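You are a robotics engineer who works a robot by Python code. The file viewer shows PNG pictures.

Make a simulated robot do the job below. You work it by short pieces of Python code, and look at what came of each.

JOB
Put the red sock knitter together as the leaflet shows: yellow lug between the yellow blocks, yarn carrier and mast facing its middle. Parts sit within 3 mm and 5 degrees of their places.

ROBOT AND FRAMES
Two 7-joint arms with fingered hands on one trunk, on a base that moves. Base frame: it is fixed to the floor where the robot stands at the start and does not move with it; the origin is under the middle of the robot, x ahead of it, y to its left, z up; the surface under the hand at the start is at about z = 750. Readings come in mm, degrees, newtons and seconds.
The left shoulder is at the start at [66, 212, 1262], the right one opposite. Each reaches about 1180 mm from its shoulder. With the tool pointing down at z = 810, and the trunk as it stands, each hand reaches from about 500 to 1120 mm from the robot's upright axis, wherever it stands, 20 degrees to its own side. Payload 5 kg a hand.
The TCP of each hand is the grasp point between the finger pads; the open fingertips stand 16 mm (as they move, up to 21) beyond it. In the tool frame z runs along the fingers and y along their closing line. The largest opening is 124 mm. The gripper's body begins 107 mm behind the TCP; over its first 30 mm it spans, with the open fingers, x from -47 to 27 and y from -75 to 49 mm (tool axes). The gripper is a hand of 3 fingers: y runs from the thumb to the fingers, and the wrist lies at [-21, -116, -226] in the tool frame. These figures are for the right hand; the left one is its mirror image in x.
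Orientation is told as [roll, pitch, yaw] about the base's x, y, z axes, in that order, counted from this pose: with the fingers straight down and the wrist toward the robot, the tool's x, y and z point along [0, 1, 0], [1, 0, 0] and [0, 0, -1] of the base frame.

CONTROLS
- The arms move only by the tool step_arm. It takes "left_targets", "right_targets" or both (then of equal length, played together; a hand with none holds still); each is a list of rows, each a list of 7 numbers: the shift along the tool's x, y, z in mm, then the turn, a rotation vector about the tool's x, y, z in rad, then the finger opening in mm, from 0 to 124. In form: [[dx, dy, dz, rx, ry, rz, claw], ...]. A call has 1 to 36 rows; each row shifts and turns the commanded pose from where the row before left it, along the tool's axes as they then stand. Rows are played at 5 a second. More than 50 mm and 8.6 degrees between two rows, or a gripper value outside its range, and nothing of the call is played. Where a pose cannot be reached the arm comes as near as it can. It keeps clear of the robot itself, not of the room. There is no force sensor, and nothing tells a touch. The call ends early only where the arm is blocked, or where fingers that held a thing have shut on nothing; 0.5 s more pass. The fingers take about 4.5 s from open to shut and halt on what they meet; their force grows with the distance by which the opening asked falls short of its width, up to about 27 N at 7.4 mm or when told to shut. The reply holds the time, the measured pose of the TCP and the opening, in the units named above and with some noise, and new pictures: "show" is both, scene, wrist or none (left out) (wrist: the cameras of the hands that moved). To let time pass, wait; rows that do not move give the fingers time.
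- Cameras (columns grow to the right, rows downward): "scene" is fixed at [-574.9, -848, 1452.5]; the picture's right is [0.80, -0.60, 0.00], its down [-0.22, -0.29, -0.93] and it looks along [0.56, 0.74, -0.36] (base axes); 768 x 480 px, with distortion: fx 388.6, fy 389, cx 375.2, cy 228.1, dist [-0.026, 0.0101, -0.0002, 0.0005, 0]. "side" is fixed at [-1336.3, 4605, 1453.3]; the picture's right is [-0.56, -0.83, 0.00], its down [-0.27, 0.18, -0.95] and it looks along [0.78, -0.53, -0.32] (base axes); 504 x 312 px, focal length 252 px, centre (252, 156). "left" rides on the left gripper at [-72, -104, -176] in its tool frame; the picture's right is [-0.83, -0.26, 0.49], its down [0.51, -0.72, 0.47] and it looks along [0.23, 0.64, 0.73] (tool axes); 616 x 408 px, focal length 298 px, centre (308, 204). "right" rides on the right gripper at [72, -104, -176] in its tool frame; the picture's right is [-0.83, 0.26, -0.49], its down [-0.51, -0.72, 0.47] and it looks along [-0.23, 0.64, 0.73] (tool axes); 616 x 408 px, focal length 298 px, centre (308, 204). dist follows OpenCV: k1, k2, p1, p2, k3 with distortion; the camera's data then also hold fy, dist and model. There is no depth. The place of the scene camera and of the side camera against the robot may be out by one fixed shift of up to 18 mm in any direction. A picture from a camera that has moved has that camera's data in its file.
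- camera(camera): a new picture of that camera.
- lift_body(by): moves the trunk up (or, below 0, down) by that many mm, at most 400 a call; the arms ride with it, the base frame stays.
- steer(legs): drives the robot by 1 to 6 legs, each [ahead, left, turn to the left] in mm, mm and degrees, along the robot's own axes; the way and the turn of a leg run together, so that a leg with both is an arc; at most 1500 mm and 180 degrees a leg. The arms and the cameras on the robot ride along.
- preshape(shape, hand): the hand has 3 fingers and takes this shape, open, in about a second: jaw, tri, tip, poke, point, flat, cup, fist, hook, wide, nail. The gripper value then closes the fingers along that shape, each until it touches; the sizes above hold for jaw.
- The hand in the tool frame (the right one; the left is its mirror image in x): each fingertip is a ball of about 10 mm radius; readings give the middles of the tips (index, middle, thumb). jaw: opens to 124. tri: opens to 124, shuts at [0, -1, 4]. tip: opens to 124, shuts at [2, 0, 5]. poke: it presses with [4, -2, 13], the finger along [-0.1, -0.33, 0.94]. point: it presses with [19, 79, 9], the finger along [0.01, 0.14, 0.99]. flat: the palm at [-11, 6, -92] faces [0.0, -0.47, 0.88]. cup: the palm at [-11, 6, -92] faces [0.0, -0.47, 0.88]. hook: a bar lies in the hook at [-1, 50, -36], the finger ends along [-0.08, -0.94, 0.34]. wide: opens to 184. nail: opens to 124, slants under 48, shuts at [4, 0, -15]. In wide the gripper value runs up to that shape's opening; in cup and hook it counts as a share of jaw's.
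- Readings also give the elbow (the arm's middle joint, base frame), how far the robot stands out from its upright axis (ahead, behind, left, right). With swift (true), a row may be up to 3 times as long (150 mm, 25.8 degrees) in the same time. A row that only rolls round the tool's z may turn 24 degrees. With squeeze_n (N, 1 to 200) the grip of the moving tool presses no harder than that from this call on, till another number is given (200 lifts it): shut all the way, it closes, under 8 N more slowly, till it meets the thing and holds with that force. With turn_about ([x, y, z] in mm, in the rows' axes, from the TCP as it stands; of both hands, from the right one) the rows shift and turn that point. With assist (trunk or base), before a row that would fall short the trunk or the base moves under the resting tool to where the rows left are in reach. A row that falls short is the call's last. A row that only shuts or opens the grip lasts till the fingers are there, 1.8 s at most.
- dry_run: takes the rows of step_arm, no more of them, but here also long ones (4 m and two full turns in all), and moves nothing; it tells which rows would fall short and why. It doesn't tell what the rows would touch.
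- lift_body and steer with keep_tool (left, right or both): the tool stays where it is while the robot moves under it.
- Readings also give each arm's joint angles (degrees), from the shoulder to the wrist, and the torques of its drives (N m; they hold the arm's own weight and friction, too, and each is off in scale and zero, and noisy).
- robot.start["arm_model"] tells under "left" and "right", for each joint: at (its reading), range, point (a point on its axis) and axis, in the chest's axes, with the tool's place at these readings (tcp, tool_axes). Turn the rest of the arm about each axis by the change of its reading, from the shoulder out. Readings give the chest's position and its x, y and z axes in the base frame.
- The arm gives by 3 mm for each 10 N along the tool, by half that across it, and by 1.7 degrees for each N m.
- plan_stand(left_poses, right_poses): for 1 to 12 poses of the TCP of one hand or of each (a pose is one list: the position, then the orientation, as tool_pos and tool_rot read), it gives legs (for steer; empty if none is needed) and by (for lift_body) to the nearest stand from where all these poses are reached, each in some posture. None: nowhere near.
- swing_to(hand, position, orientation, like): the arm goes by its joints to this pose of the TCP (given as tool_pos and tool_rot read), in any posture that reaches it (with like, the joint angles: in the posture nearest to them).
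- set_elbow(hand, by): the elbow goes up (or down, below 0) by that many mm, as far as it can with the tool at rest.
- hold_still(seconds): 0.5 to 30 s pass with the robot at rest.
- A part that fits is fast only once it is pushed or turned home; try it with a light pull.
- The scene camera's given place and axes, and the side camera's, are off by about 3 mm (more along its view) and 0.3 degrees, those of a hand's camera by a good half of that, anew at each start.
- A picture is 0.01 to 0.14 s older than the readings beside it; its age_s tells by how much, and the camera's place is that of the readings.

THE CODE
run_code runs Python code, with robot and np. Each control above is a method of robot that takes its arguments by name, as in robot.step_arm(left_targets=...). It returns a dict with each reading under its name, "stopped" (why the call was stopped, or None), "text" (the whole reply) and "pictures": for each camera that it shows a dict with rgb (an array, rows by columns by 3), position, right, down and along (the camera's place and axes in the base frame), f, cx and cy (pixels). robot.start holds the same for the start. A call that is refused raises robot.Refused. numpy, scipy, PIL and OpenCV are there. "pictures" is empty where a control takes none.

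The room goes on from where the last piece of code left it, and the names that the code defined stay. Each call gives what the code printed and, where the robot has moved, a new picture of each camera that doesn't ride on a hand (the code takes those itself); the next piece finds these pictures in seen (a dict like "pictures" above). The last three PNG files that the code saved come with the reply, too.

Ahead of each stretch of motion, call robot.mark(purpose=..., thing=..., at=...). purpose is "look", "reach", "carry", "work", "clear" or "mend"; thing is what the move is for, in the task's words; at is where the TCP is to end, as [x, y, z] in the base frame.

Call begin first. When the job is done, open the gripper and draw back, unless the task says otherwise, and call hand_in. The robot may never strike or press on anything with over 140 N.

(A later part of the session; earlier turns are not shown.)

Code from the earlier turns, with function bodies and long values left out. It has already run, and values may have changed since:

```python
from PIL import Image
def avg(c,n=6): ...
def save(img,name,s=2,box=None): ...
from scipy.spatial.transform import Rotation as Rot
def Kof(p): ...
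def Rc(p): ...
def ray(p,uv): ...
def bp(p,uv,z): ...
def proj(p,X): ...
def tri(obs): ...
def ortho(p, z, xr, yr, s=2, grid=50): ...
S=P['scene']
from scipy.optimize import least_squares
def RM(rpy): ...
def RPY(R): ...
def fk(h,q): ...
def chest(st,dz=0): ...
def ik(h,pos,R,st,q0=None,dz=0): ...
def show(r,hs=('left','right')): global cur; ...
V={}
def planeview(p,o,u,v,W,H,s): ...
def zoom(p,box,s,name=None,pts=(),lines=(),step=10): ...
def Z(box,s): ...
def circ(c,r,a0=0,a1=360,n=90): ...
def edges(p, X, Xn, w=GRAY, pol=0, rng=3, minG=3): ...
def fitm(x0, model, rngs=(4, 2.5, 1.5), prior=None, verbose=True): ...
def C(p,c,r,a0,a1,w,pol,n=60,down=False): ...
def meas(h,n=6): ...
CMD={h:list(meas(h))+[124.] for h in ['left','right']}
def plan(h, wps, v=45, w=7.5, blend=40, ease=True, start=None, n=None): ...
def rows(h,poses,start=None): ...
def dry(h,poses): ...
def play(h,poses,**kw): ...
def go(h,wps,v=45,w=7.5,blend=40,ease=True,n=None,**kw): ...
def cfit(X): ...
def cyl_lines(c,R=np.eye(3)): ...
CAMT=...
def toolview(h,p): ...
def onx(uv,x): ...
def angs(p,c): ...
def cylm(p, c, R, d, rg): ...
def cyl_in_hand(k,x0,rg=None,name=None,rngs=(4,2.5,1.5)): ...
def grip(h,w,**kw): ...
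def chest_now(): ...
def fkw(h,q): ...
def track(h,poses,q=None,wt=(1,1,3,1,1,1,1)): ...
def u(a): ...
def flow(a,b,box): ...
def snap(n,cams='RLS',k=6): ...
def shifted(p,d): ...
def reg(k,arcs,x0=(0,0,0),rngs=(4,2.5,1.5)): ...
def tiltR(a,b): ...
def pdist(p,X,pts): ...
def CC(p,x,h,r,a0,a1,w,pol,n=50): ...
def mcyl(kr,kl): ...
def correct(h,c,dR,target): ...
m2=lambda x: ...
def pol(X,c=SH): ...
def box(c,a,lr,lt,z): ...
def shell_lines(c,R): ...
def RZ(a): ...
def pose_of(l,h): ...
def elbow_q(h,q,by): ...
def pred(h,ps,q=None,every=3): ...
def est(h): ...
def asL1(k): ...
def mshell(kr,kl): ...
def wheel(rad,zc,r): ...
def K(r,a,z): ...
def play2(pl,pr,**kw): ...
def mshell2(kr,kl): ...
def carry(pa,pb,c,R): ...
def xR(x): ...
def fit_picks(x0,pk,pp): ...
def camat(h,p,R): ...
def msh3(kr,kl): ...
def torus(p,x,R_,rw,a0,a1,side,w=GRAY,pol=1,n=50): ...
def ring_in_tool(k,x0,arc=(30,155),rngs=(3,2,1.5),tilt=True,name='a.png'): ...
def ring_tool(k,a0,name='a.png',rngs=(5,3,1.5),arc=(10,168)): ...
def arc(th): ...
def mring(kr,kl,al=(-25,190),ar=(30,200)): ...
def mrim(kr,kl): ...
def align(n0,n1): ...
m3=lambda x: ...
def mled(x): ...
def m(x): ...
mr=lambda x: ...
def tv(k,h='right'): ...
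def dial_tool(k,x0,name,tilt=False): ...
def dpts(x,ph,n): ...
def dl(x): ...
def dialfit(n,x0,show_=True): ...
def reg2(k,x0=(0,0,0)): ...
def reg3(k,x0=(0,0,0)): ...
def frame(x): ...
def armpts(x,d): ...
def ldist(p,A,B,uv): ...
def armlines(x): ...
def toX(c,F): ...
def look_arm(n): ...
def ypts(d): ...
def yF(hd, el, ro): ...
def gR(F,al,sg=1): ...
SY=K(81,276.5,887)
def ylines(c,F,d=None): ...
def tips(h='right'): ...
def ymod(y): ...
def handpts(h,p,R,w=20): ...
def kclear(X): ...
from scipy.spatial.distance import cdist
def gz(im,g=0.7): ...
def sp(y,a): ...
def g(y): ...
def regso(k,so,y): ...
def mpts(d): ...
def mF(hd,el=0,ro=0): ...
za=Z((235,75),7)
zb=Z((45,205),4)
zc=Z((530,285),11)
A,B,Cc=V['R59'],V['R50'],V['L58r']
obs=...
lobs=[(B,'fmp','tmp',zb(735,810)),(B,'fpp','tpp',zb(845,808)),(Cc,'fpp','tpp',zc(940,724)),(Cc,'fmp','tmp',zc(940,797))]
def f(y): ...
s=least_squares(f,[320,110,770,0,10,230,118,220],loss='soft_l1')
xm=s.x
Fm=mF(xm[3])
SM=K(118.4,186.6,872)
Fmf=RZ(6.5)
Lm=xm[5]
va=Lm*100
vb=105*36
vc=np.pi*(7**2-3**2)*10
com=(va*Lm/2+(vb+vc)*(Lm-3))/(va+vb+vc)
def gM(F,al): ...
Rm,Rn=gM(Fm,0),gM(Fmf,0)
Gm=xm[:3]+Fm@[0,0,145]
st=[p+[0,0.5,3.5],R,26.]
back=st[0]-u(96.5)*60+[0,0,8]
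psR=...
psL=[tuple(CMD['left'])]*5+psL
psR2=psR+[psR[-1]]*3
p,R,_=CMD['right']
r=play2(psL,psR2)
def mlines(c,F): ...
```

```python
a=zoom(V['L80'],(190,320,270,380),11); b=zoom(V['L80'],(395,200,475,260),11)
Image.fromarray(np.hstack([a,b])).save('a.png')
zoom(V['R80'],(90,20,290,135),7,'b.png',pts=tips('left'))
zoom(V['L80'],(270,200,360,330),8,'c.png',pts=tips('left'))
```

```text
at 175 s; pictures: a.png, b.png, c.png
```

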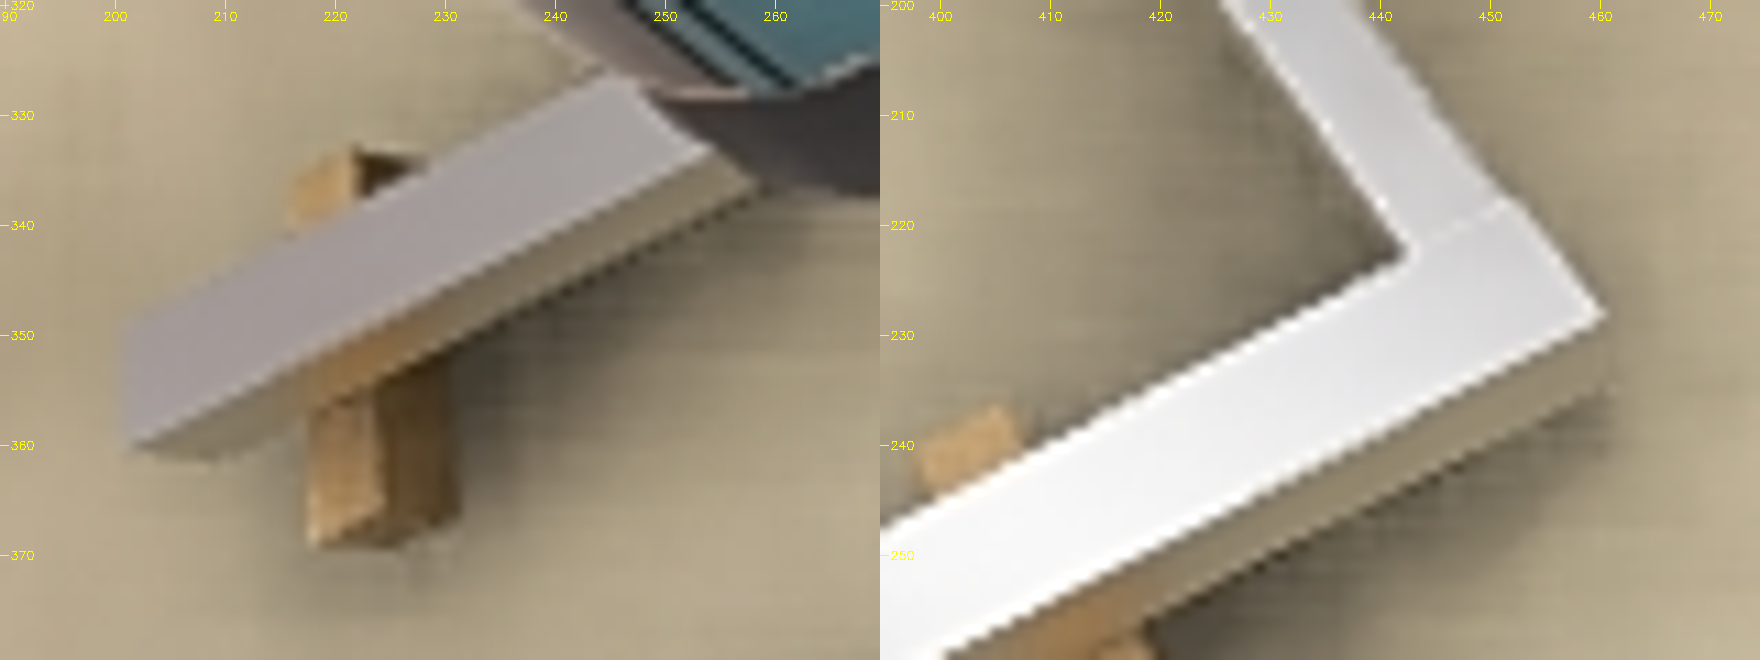

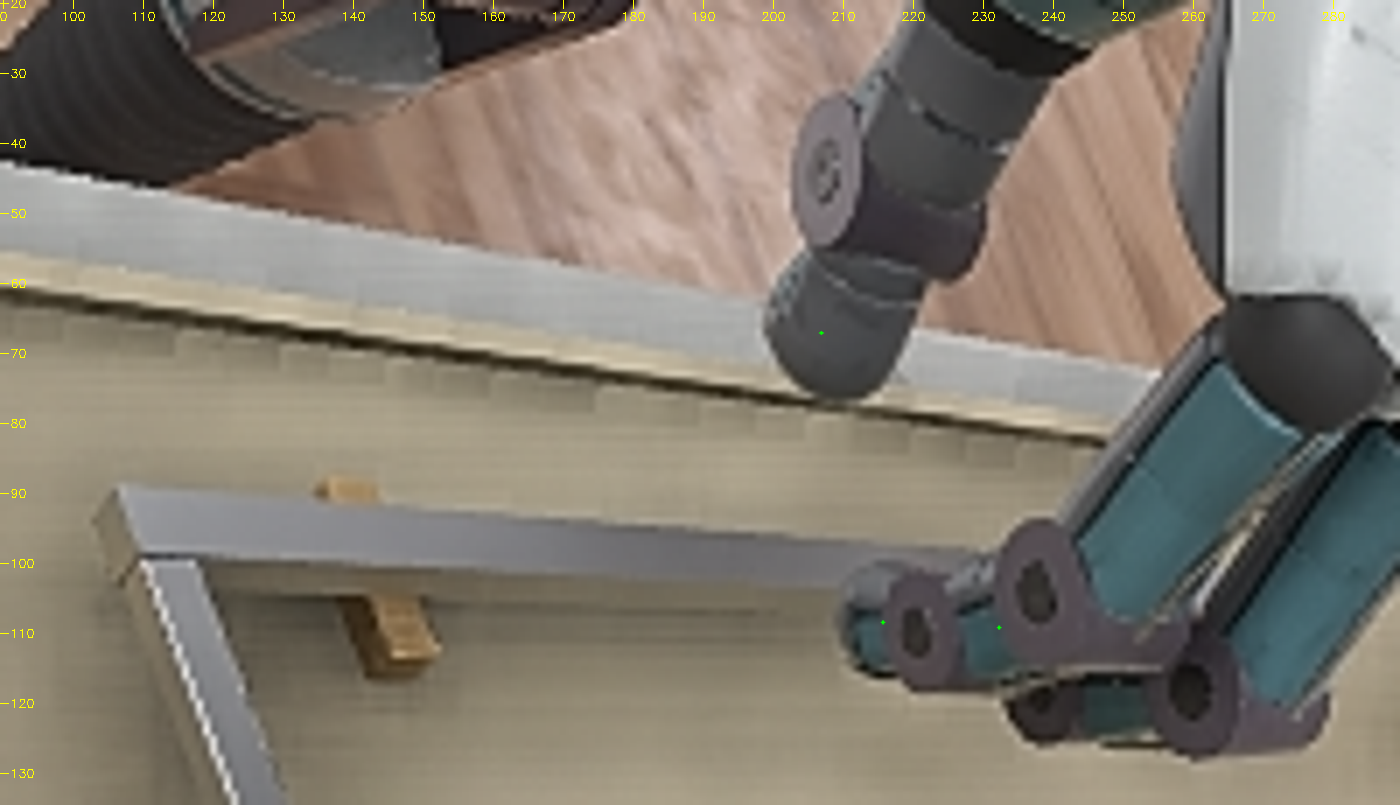

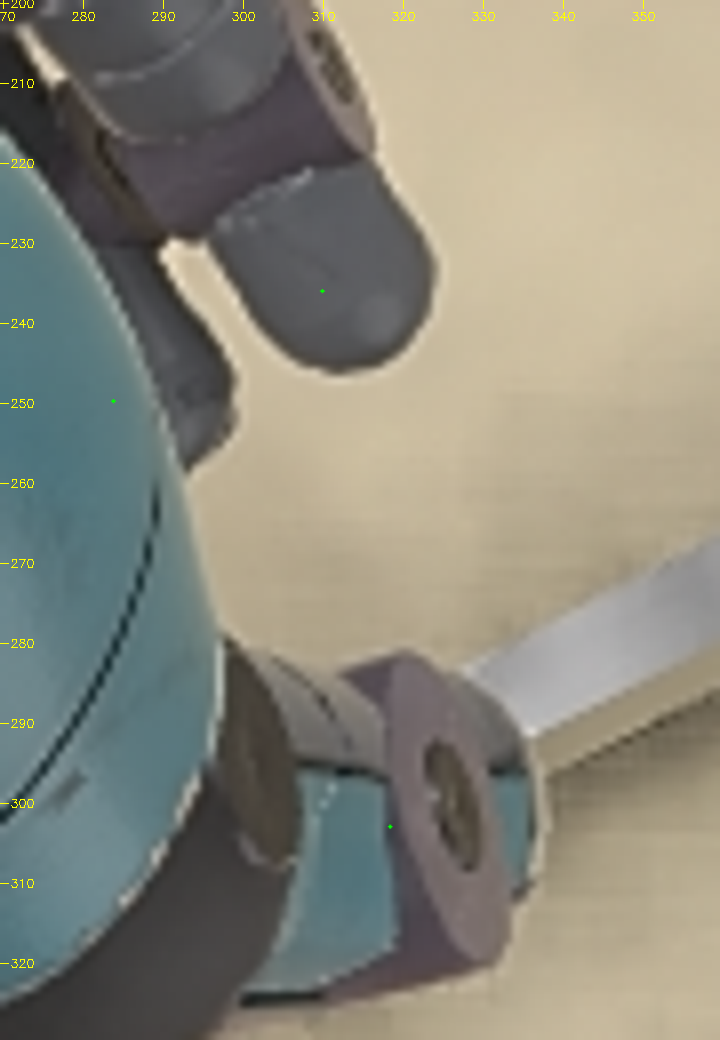

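```python
za=Z((190,320),11); zb=Z((395,200),11); zc=Z((90,20),7); A,B=V['L80'],V['R80']
obs=[(A,'fpp',za(119,326)),(A,'fmp',za(123,450)),(A,'fmm',za(205,465)),(A,'tmp',zb(1610-880,315)),(A,'tpp',zb(1515-880,199)),(A,'tmm',zb(1608-880,385)),(B,'tmp',zc(119,484)),(B,'tpp',zc(144,556))]
lobs=[(A,'fmp','tmp',za(712,151)),(A,'fpp','tpp',za(618,70)),(A,'fmp','tmp',zb(940-880,657)),(A,'fpp','tpp',zb(0,526)),(B,'fmp','tmp',zc(960,548)),(B,'fpp','tpp',zc(840,588))]
s=least_squares(lambda y:f(np.r_[y,xm[6:]]),xm[:6],loss='soft_l1'); print(s.x,s.fun.round(1)); xm=np.r_[s.x,120,s.x[5]-4]
Fm=mF(xm[3]); Gm=xm[:3]+Fm@[0,0,149]; print(Gm)
def tbp(k):
    h='left' if k[0]=='L' else 'right'; p=V[k]; Rt=Rc(p).T@Rc(CAMT[h]); return p['position']-Rt@CAMT[h]['position'],Rt
print(tbp('L80')[0],RPY(tbp('L80')[1]),CMD['left'][0])
```

```text
[310.74  82.98 775.13  -0.57  10.03 244.45] [-0.1  0.1 -0.2  0.4  0.6 -0.  -1.8  0.4 -1.2  0.2  0.  -0.4 -3.4 -0.3
 -3.2 -0.8 -0.1  0.4  0.4 -0.1  0.1  0.2]
[309.26 -66.01 775.13]
[313.38 -58.16 818.89] [ 0.03  0.08 -0.42] [312.15 -56.77 819.84]
at 175 s; pictures: none, as the robot has not moved
```

```python
zoom(V['L80'],(380,225,530,408),6,'a.png')
zoom(V['R80'],(95,35,185,225),6,'b.png')
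snap(80,'S',12); zoom(V['S80'],(400,245,500,315),11,'c.png',pts=[t-6*np.array(S['right'])-1.5*np.array(S['down']) for t in tips('left')])
```

```text
at 175 s; pictures: a.png, b.png, c.png
```

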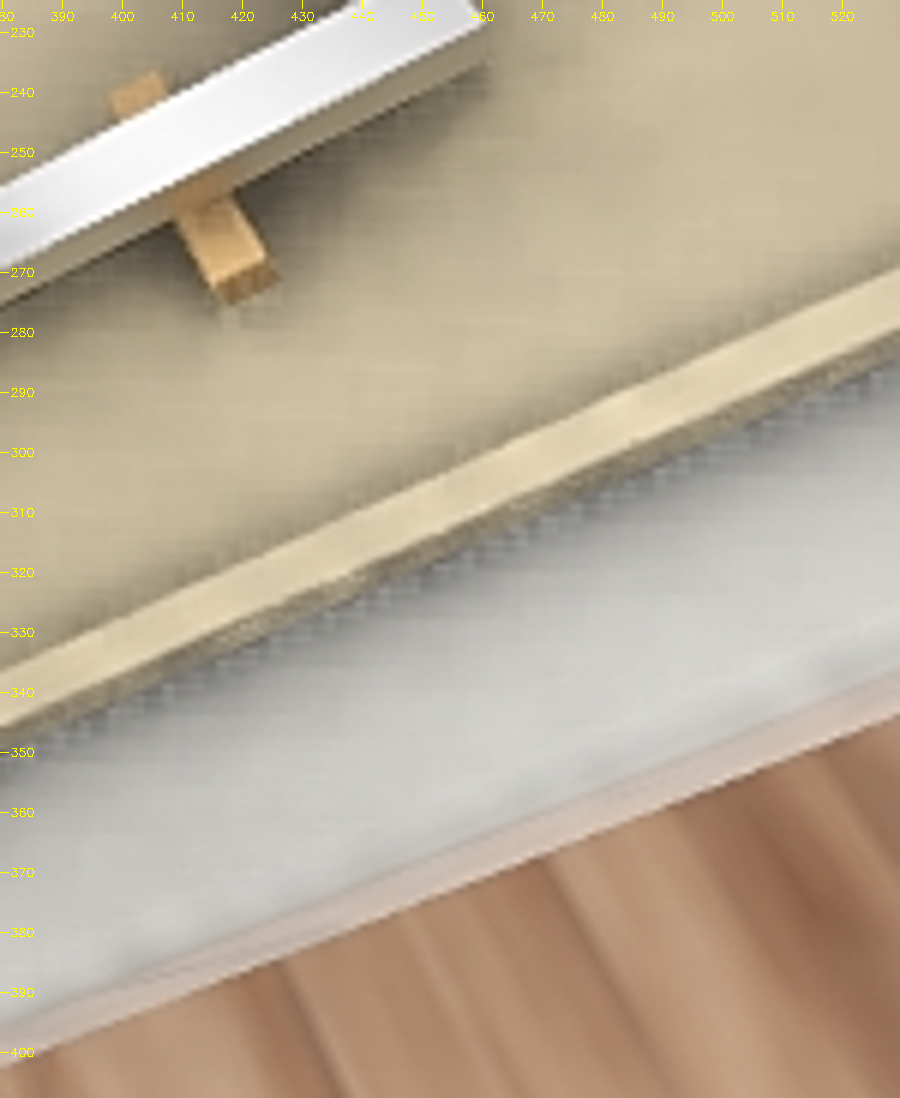

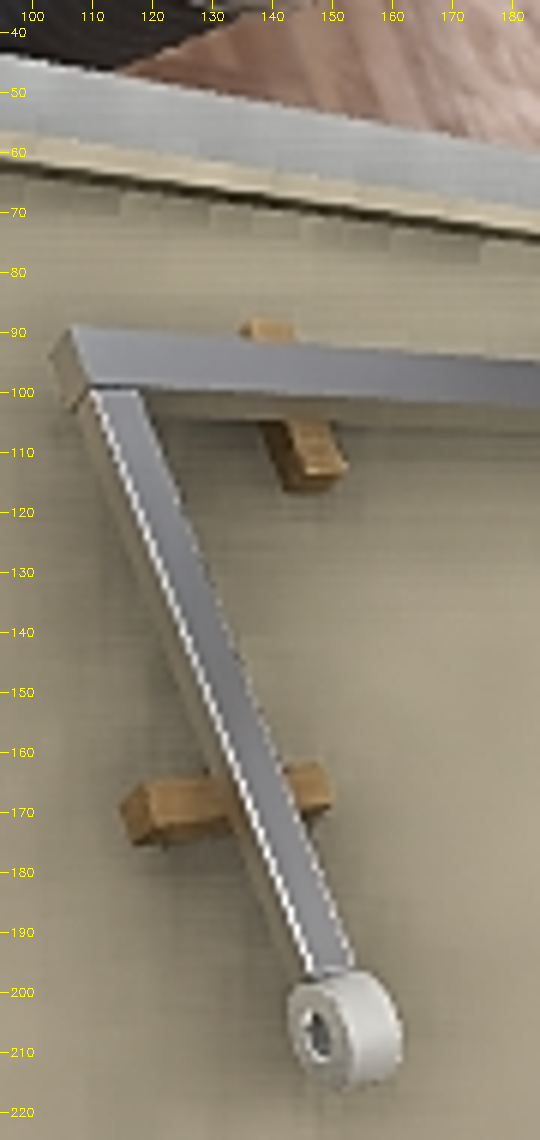

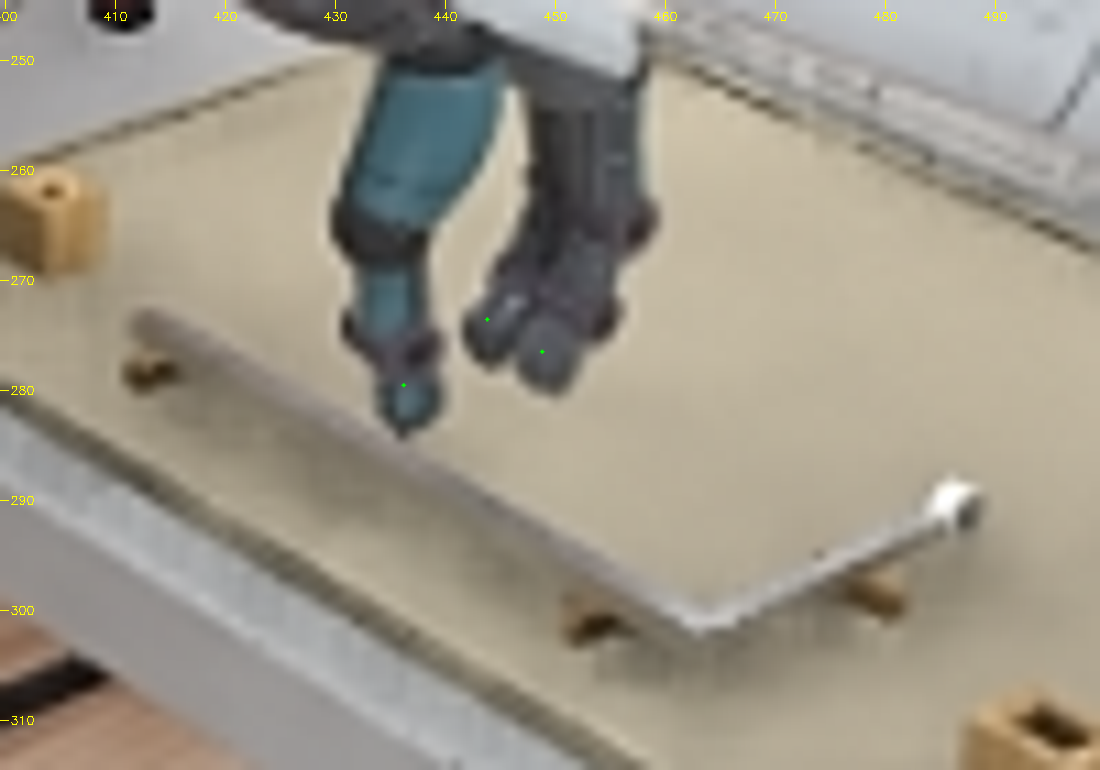

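```python
zs=Z((400,245),11); S8=V['S80']; T=np.array([tbp('L80')[0]+tbp('L80')[1]@np.array(t) for t in cur['left_fingertips']])
ob=np.array([zs(547,362),zs(492,333),zs(408,400)])
s=least_squares(lambda d:np.r_[(proj(S8,T+d)-ob).ravel(),0.01*d],[0,0,0]); print(s.x); Sc=shifted(S8,-s.x)
def linez(pairs,y):
    Ms=[];bs=[]
    for p,a,b in pairs:
        n=np.cross(ray(p,a)[0],ray(p,b)[0]); n/=np.linalg.norm(n); Ms.append(n[[0,2]]); bs.append(n@p['position']-n[1]*y)
    return np.linalg.lstsq(np.array(Ms),np.array(bs),rcond=None)[0]
ax=np.array([xm[:3],xm[:3]+Fm@[0,0,240]]); la=(A,*proj(A,ax)); lb=(B,*proj(B,ax)); ls=(Sc,zs(150,327),zs(660,600))
print('L+S',linez([la,ls],-60),'R+S',linez([lb,ls],-60),'L+R',linez([la,lb],-60),'all',linez([la,lb,ls],-60))
z1=Z((380,225),6); z2=Z((95,35),6)
print('rim outer top',linez([(A,z1(0,728),z1(895,328)),(B,z2(0,131),z2(535,210))],-130),'table edge',linez([(A,z1(0,1032),z1(895,672)),(B,z2(0,54),z2(535,144))],-130))
zoom(Sc,(400,245,500,315),11,'c.png',pts=T,lines=[ax])
```

```text
[-6.54  1.05 -0.43]
L+S [308.4  777.15] R+S [309.84 776.07] L+R [309.32 775.13] all [309.48 775.87]
rim outer top [259.22 764.74] table edge [232.73 749.45]
at 175 s; pictures: c.png
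```

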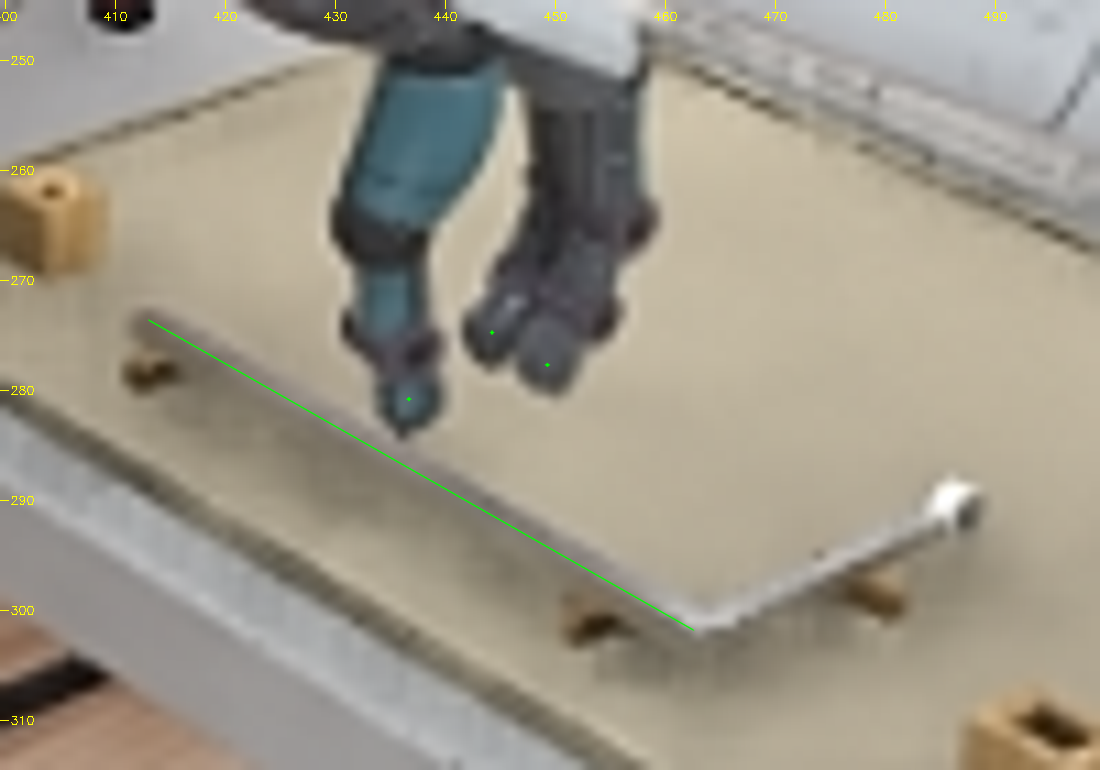

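```python
Rm=RM((0,0,-0.8))
r=go('left',[((307.7,-62.6,797),Rm,26),((307.7,-62.6,777.8),None,24)],v=11,blend=8)
snap(81,'RLS'); pt,Rt=tbp('L81'); print(pt,RPY(Rt),[ (Fm.T@(pt+Rt@np.array(t)-xm[:3])).round(1) for t in cur['left_fingertips']])
zoom(V['L81'],(140,160,480,380),4,'a.png',lines=mlines(xm[:3],Fm),pts=tips('left'),step=20)
zoom(V['R81'],(90,40,290,155),7,'b.png',pts=tips('left'))
```

```text
t 176.2 stopped None base [-204.5, 81.1, 0.0] chest [-155.4, 79.3, 1271.3]
left [308.2, -63.8, 777.7] [-0.1, 0.1, -0.6] w 23.0 q [51.1, 11.8, -65.3, 118.0, -5.2, -102.3, 64.2] el [81.8, 356.3, 841.4] 
   tau [23.7, -5.7, 8.06, 12.78, -0.99, 0.97, 0.15] tips [[-8.7, 21.0, 4.6], [15.1, 20.8, 4.7], [0.2, -23.5, 3.9]]
   err [ 0.5 -1.2 -0.1] [-0.1  0.1  0.2]
[308.28 -64.11 777.14] [-0.07  0.1  -0.55] [array([ 20. ,  -2.6, 155.8]), array([ 19.8,  -2.7, 132. ]), array([-24.5,  -1.8, 146.9])]
at 176 s; pictures: scene, side, a.png, b.png
```

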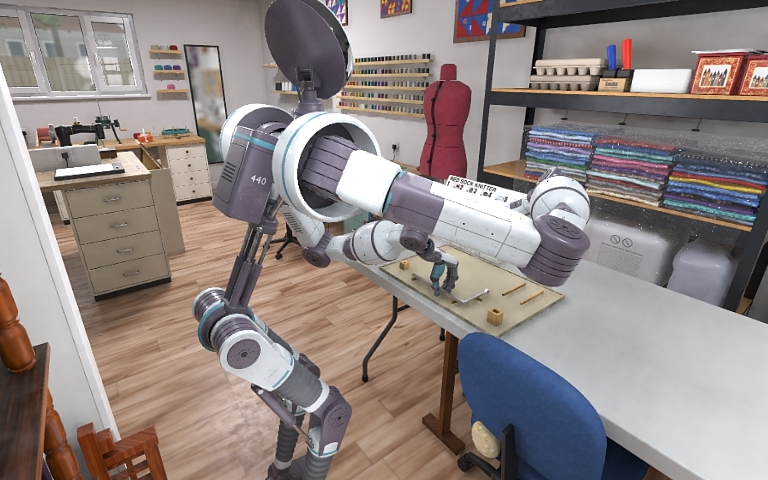

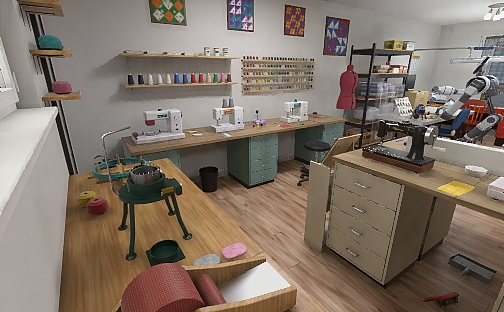

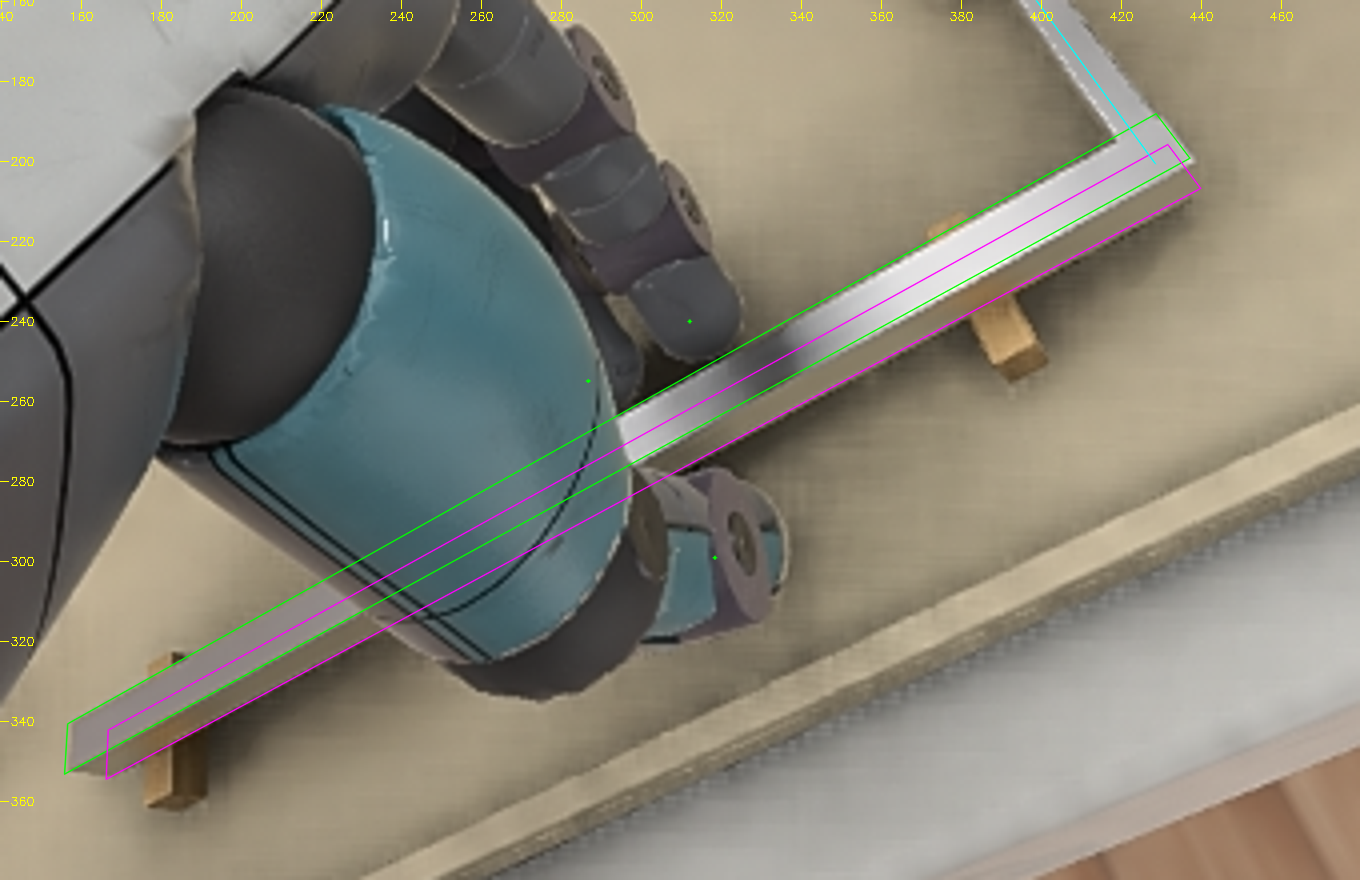

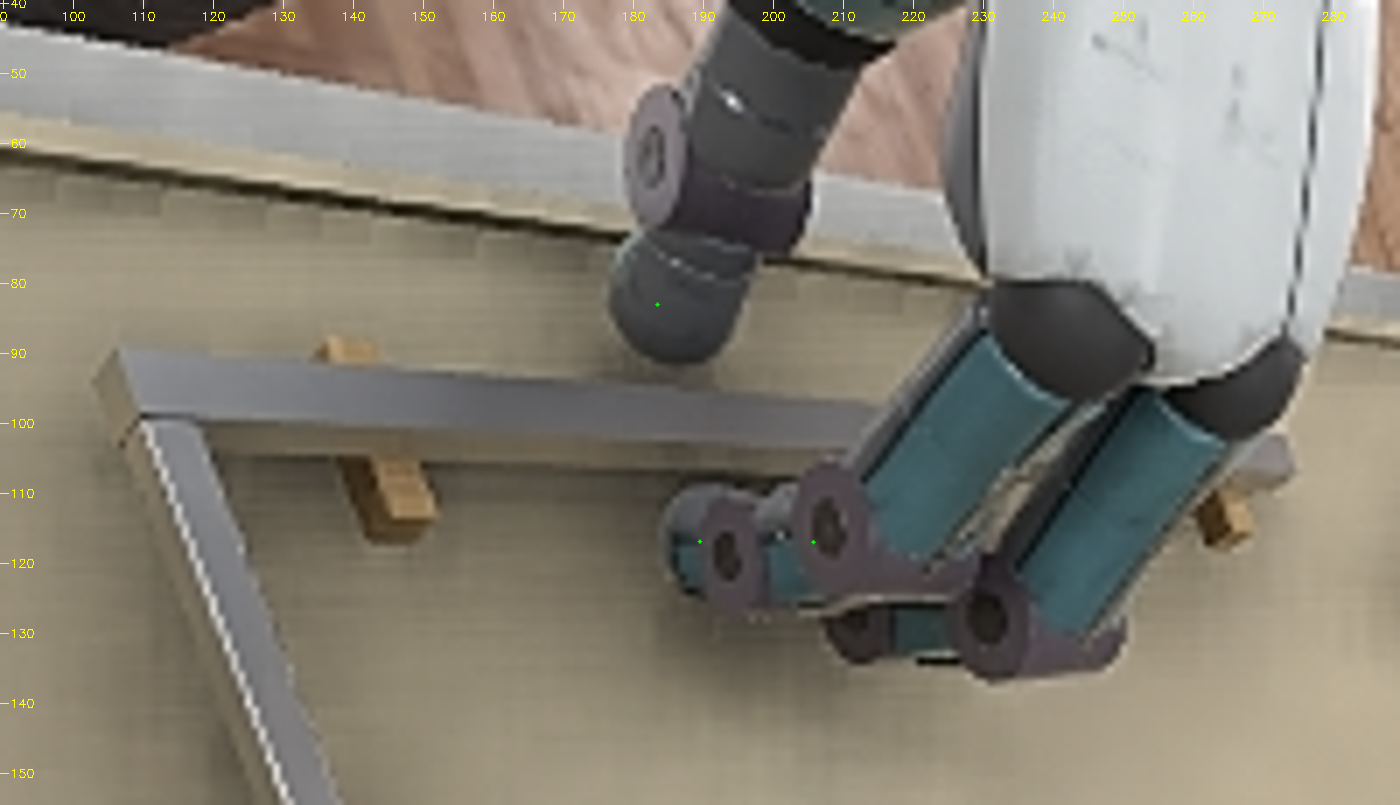

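```python
r=grip('left',0,squeeze_n=18)
snap(82,'RL')
zoom(V['L82'],(140,100,480,380),4,'a.png',lines=mlines(xm[:3],Fm),pts=tips('left'),step=20)
zoom(V['R82'],(90,40,290,225),6,'b.png',pts=tips('left'))
print(flow('R81','R82',(136,190,170,222)),flow('R81','R82',(96,80,130,112)))
```

```text
t 177.6 stopped None base [-204.5, 81.1, 0.0] chest [-155.4, 79.3, 1271.3]
left [308.1, -63.8, 777.7] [-0.1, 0.1, -0.7] w 4.5 q [51.0, 11.8, -65.3, 118.0, -5.2, -102.3, 64.2] el [81.8, 356.3, 841.4] 
   tau [24.77, -6.29, 8.67, 12.47, -0.98, 0.86, 0.08] tips [[-8.3, 10.0, 4.2], [15.2, 11.1, 4.7], [0.4, -12.9, 2.7]]
   err [ 0.4 -1.2 -0.1] [-0.1  0.1  0.1]
((1.358257750488466, -0.3035269019774667), 0.9571088688537515) ((0.2204736172440498, -0.24199166313984577), 0.9224748847443774)
at 178 s; pictures: scene, side, a.png, b.png
```

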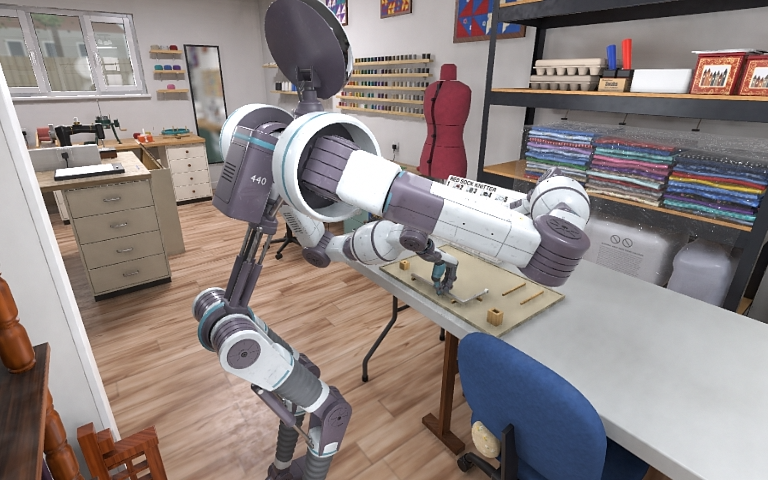

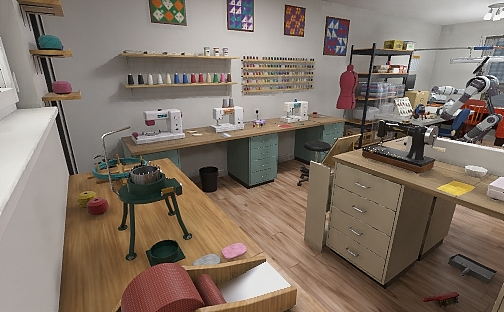

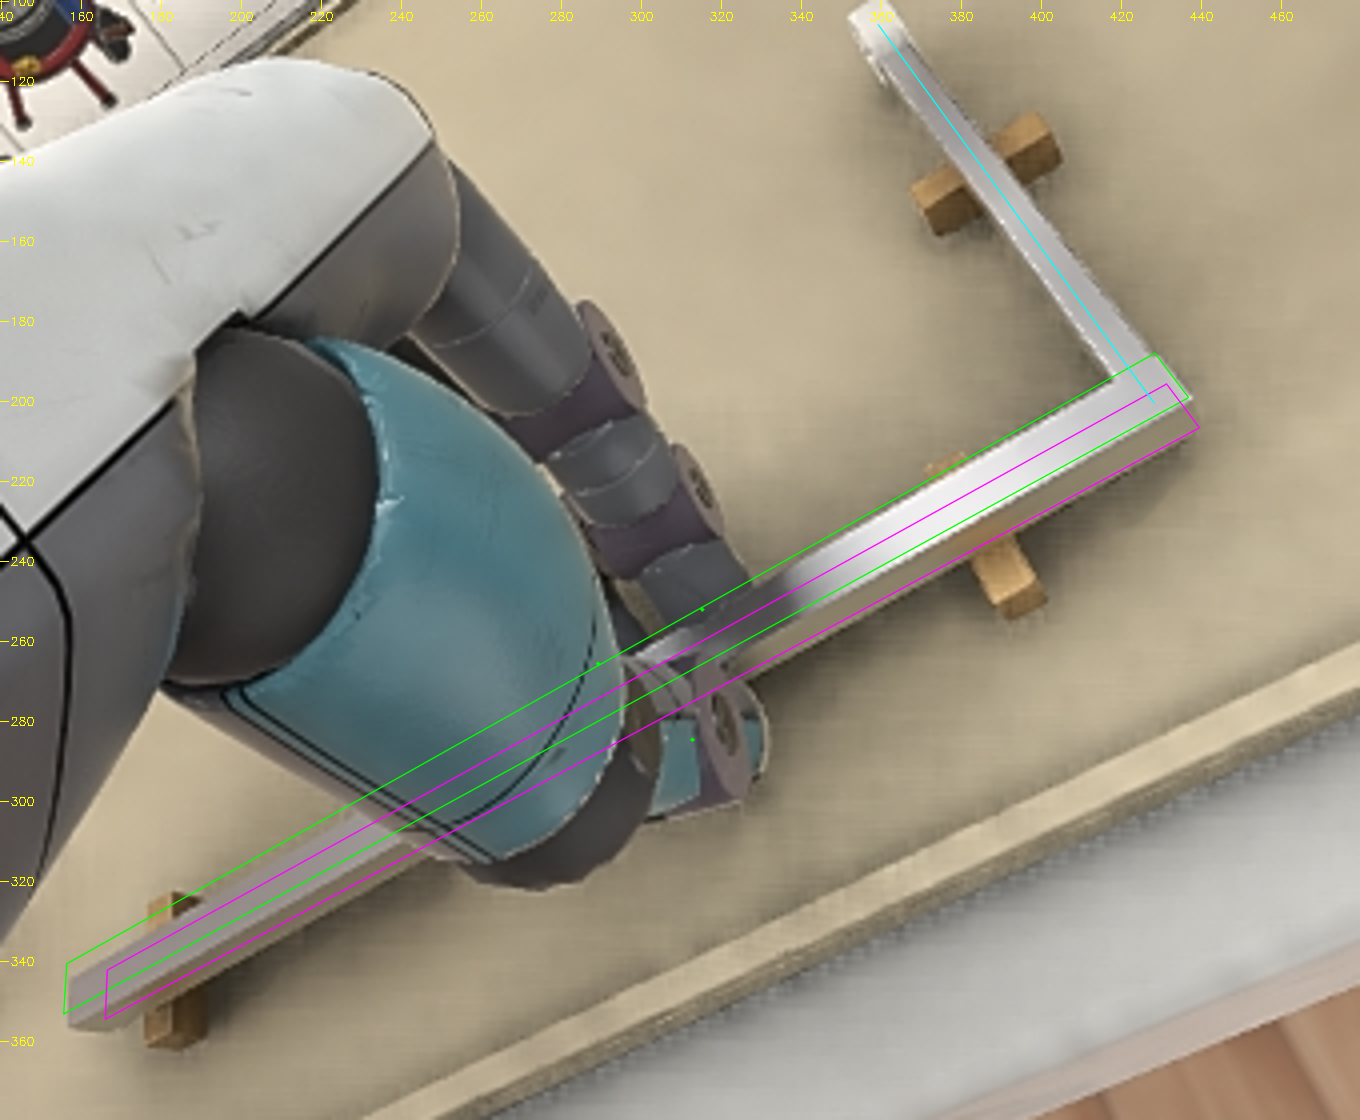

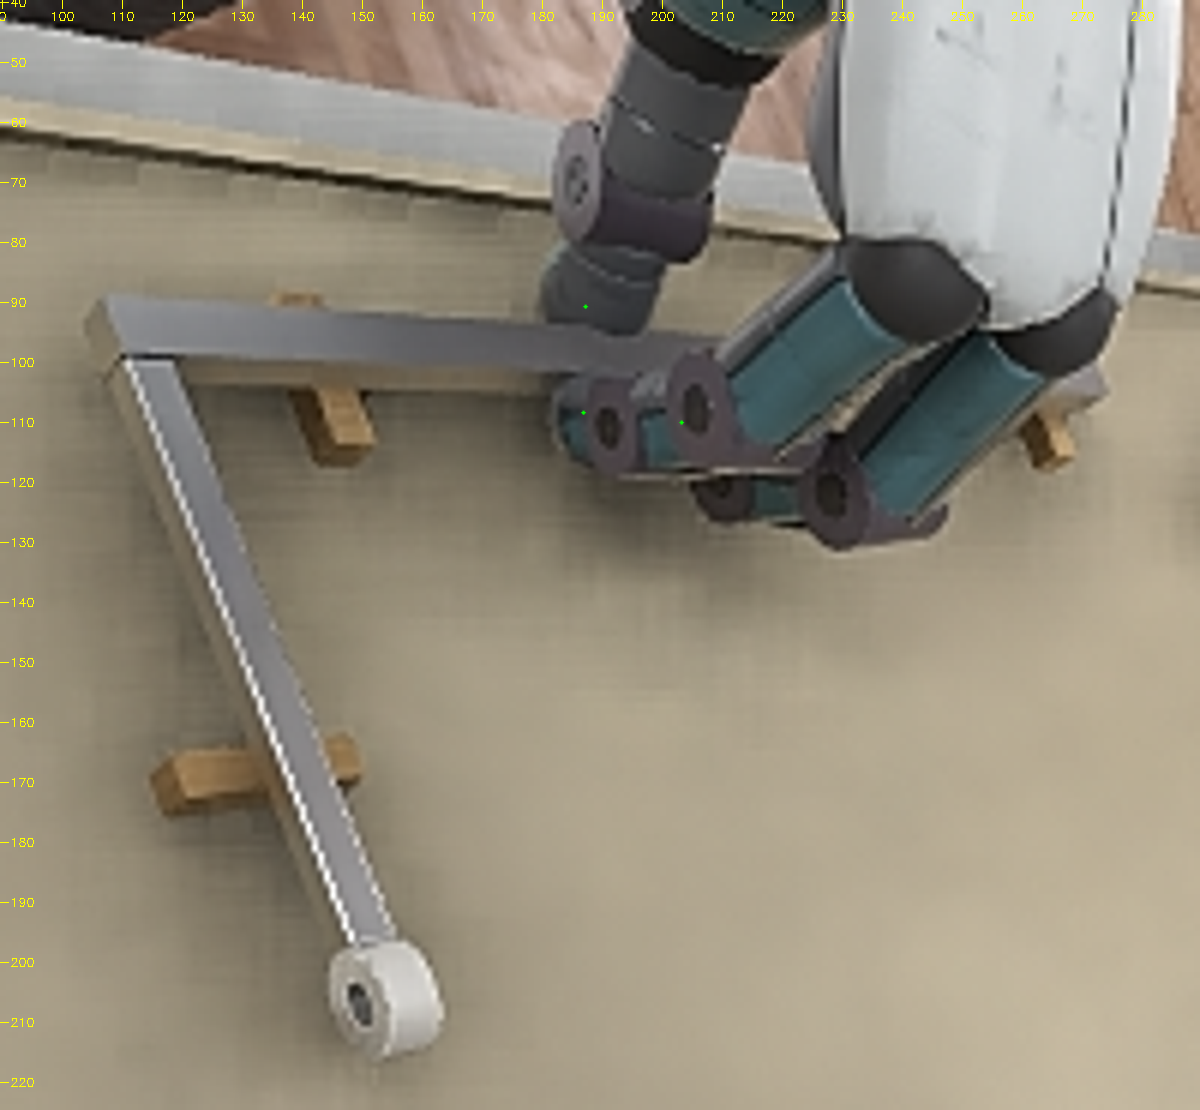

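```python
robot.mark(purpose='carry',thing='mast',at=[307,375,985])
p=CMD['left'][0]
r=go('left',[(p+[1,2,28],None,None)],v=8)
snap(83,'RL')
zoom(V['L83'],(140,90,480,380),4,'a.png',lines=mlines(*carry(V['L82'],V['L83'],xm[:3],Fm)),pts=tips('left'),step=20)
zoom(V['R83'],(90,30,310,230),5,'b.png',pts=tips('left'))
snap(84,'L'); print(flow('L83','L84',(340,90,400,150)))
```

```text
t 179.1 stopped None base [-204.5, 81.1, 0.0] chest [-155.2, 79.3, 1271.1]
left [311.0, -61.7, 807.0] [-0.1, 0.0, -0.6] w 4.2 q [52.7, 11.2, -64.4, 120.2, -3.7, -105.6, 63.5] el [95.8, 352.5, 848.6] 
   tau [26.39, -7.17, 8.95, 12.47, -0.98, 0.76, -0.1] tips [[-8.3, 10.0, 4.2], [15.6, 11.5, 5.4], [0.4, -12.9, 2.7]]
   err [ 2.3 -1.1  1.2] [-0.1  0.   0.2]
((0.007959379528443833, -0.029093995335795597), 1.0050636263366695)
at 179 s; pictures: scene, side, a.png, b.png
```

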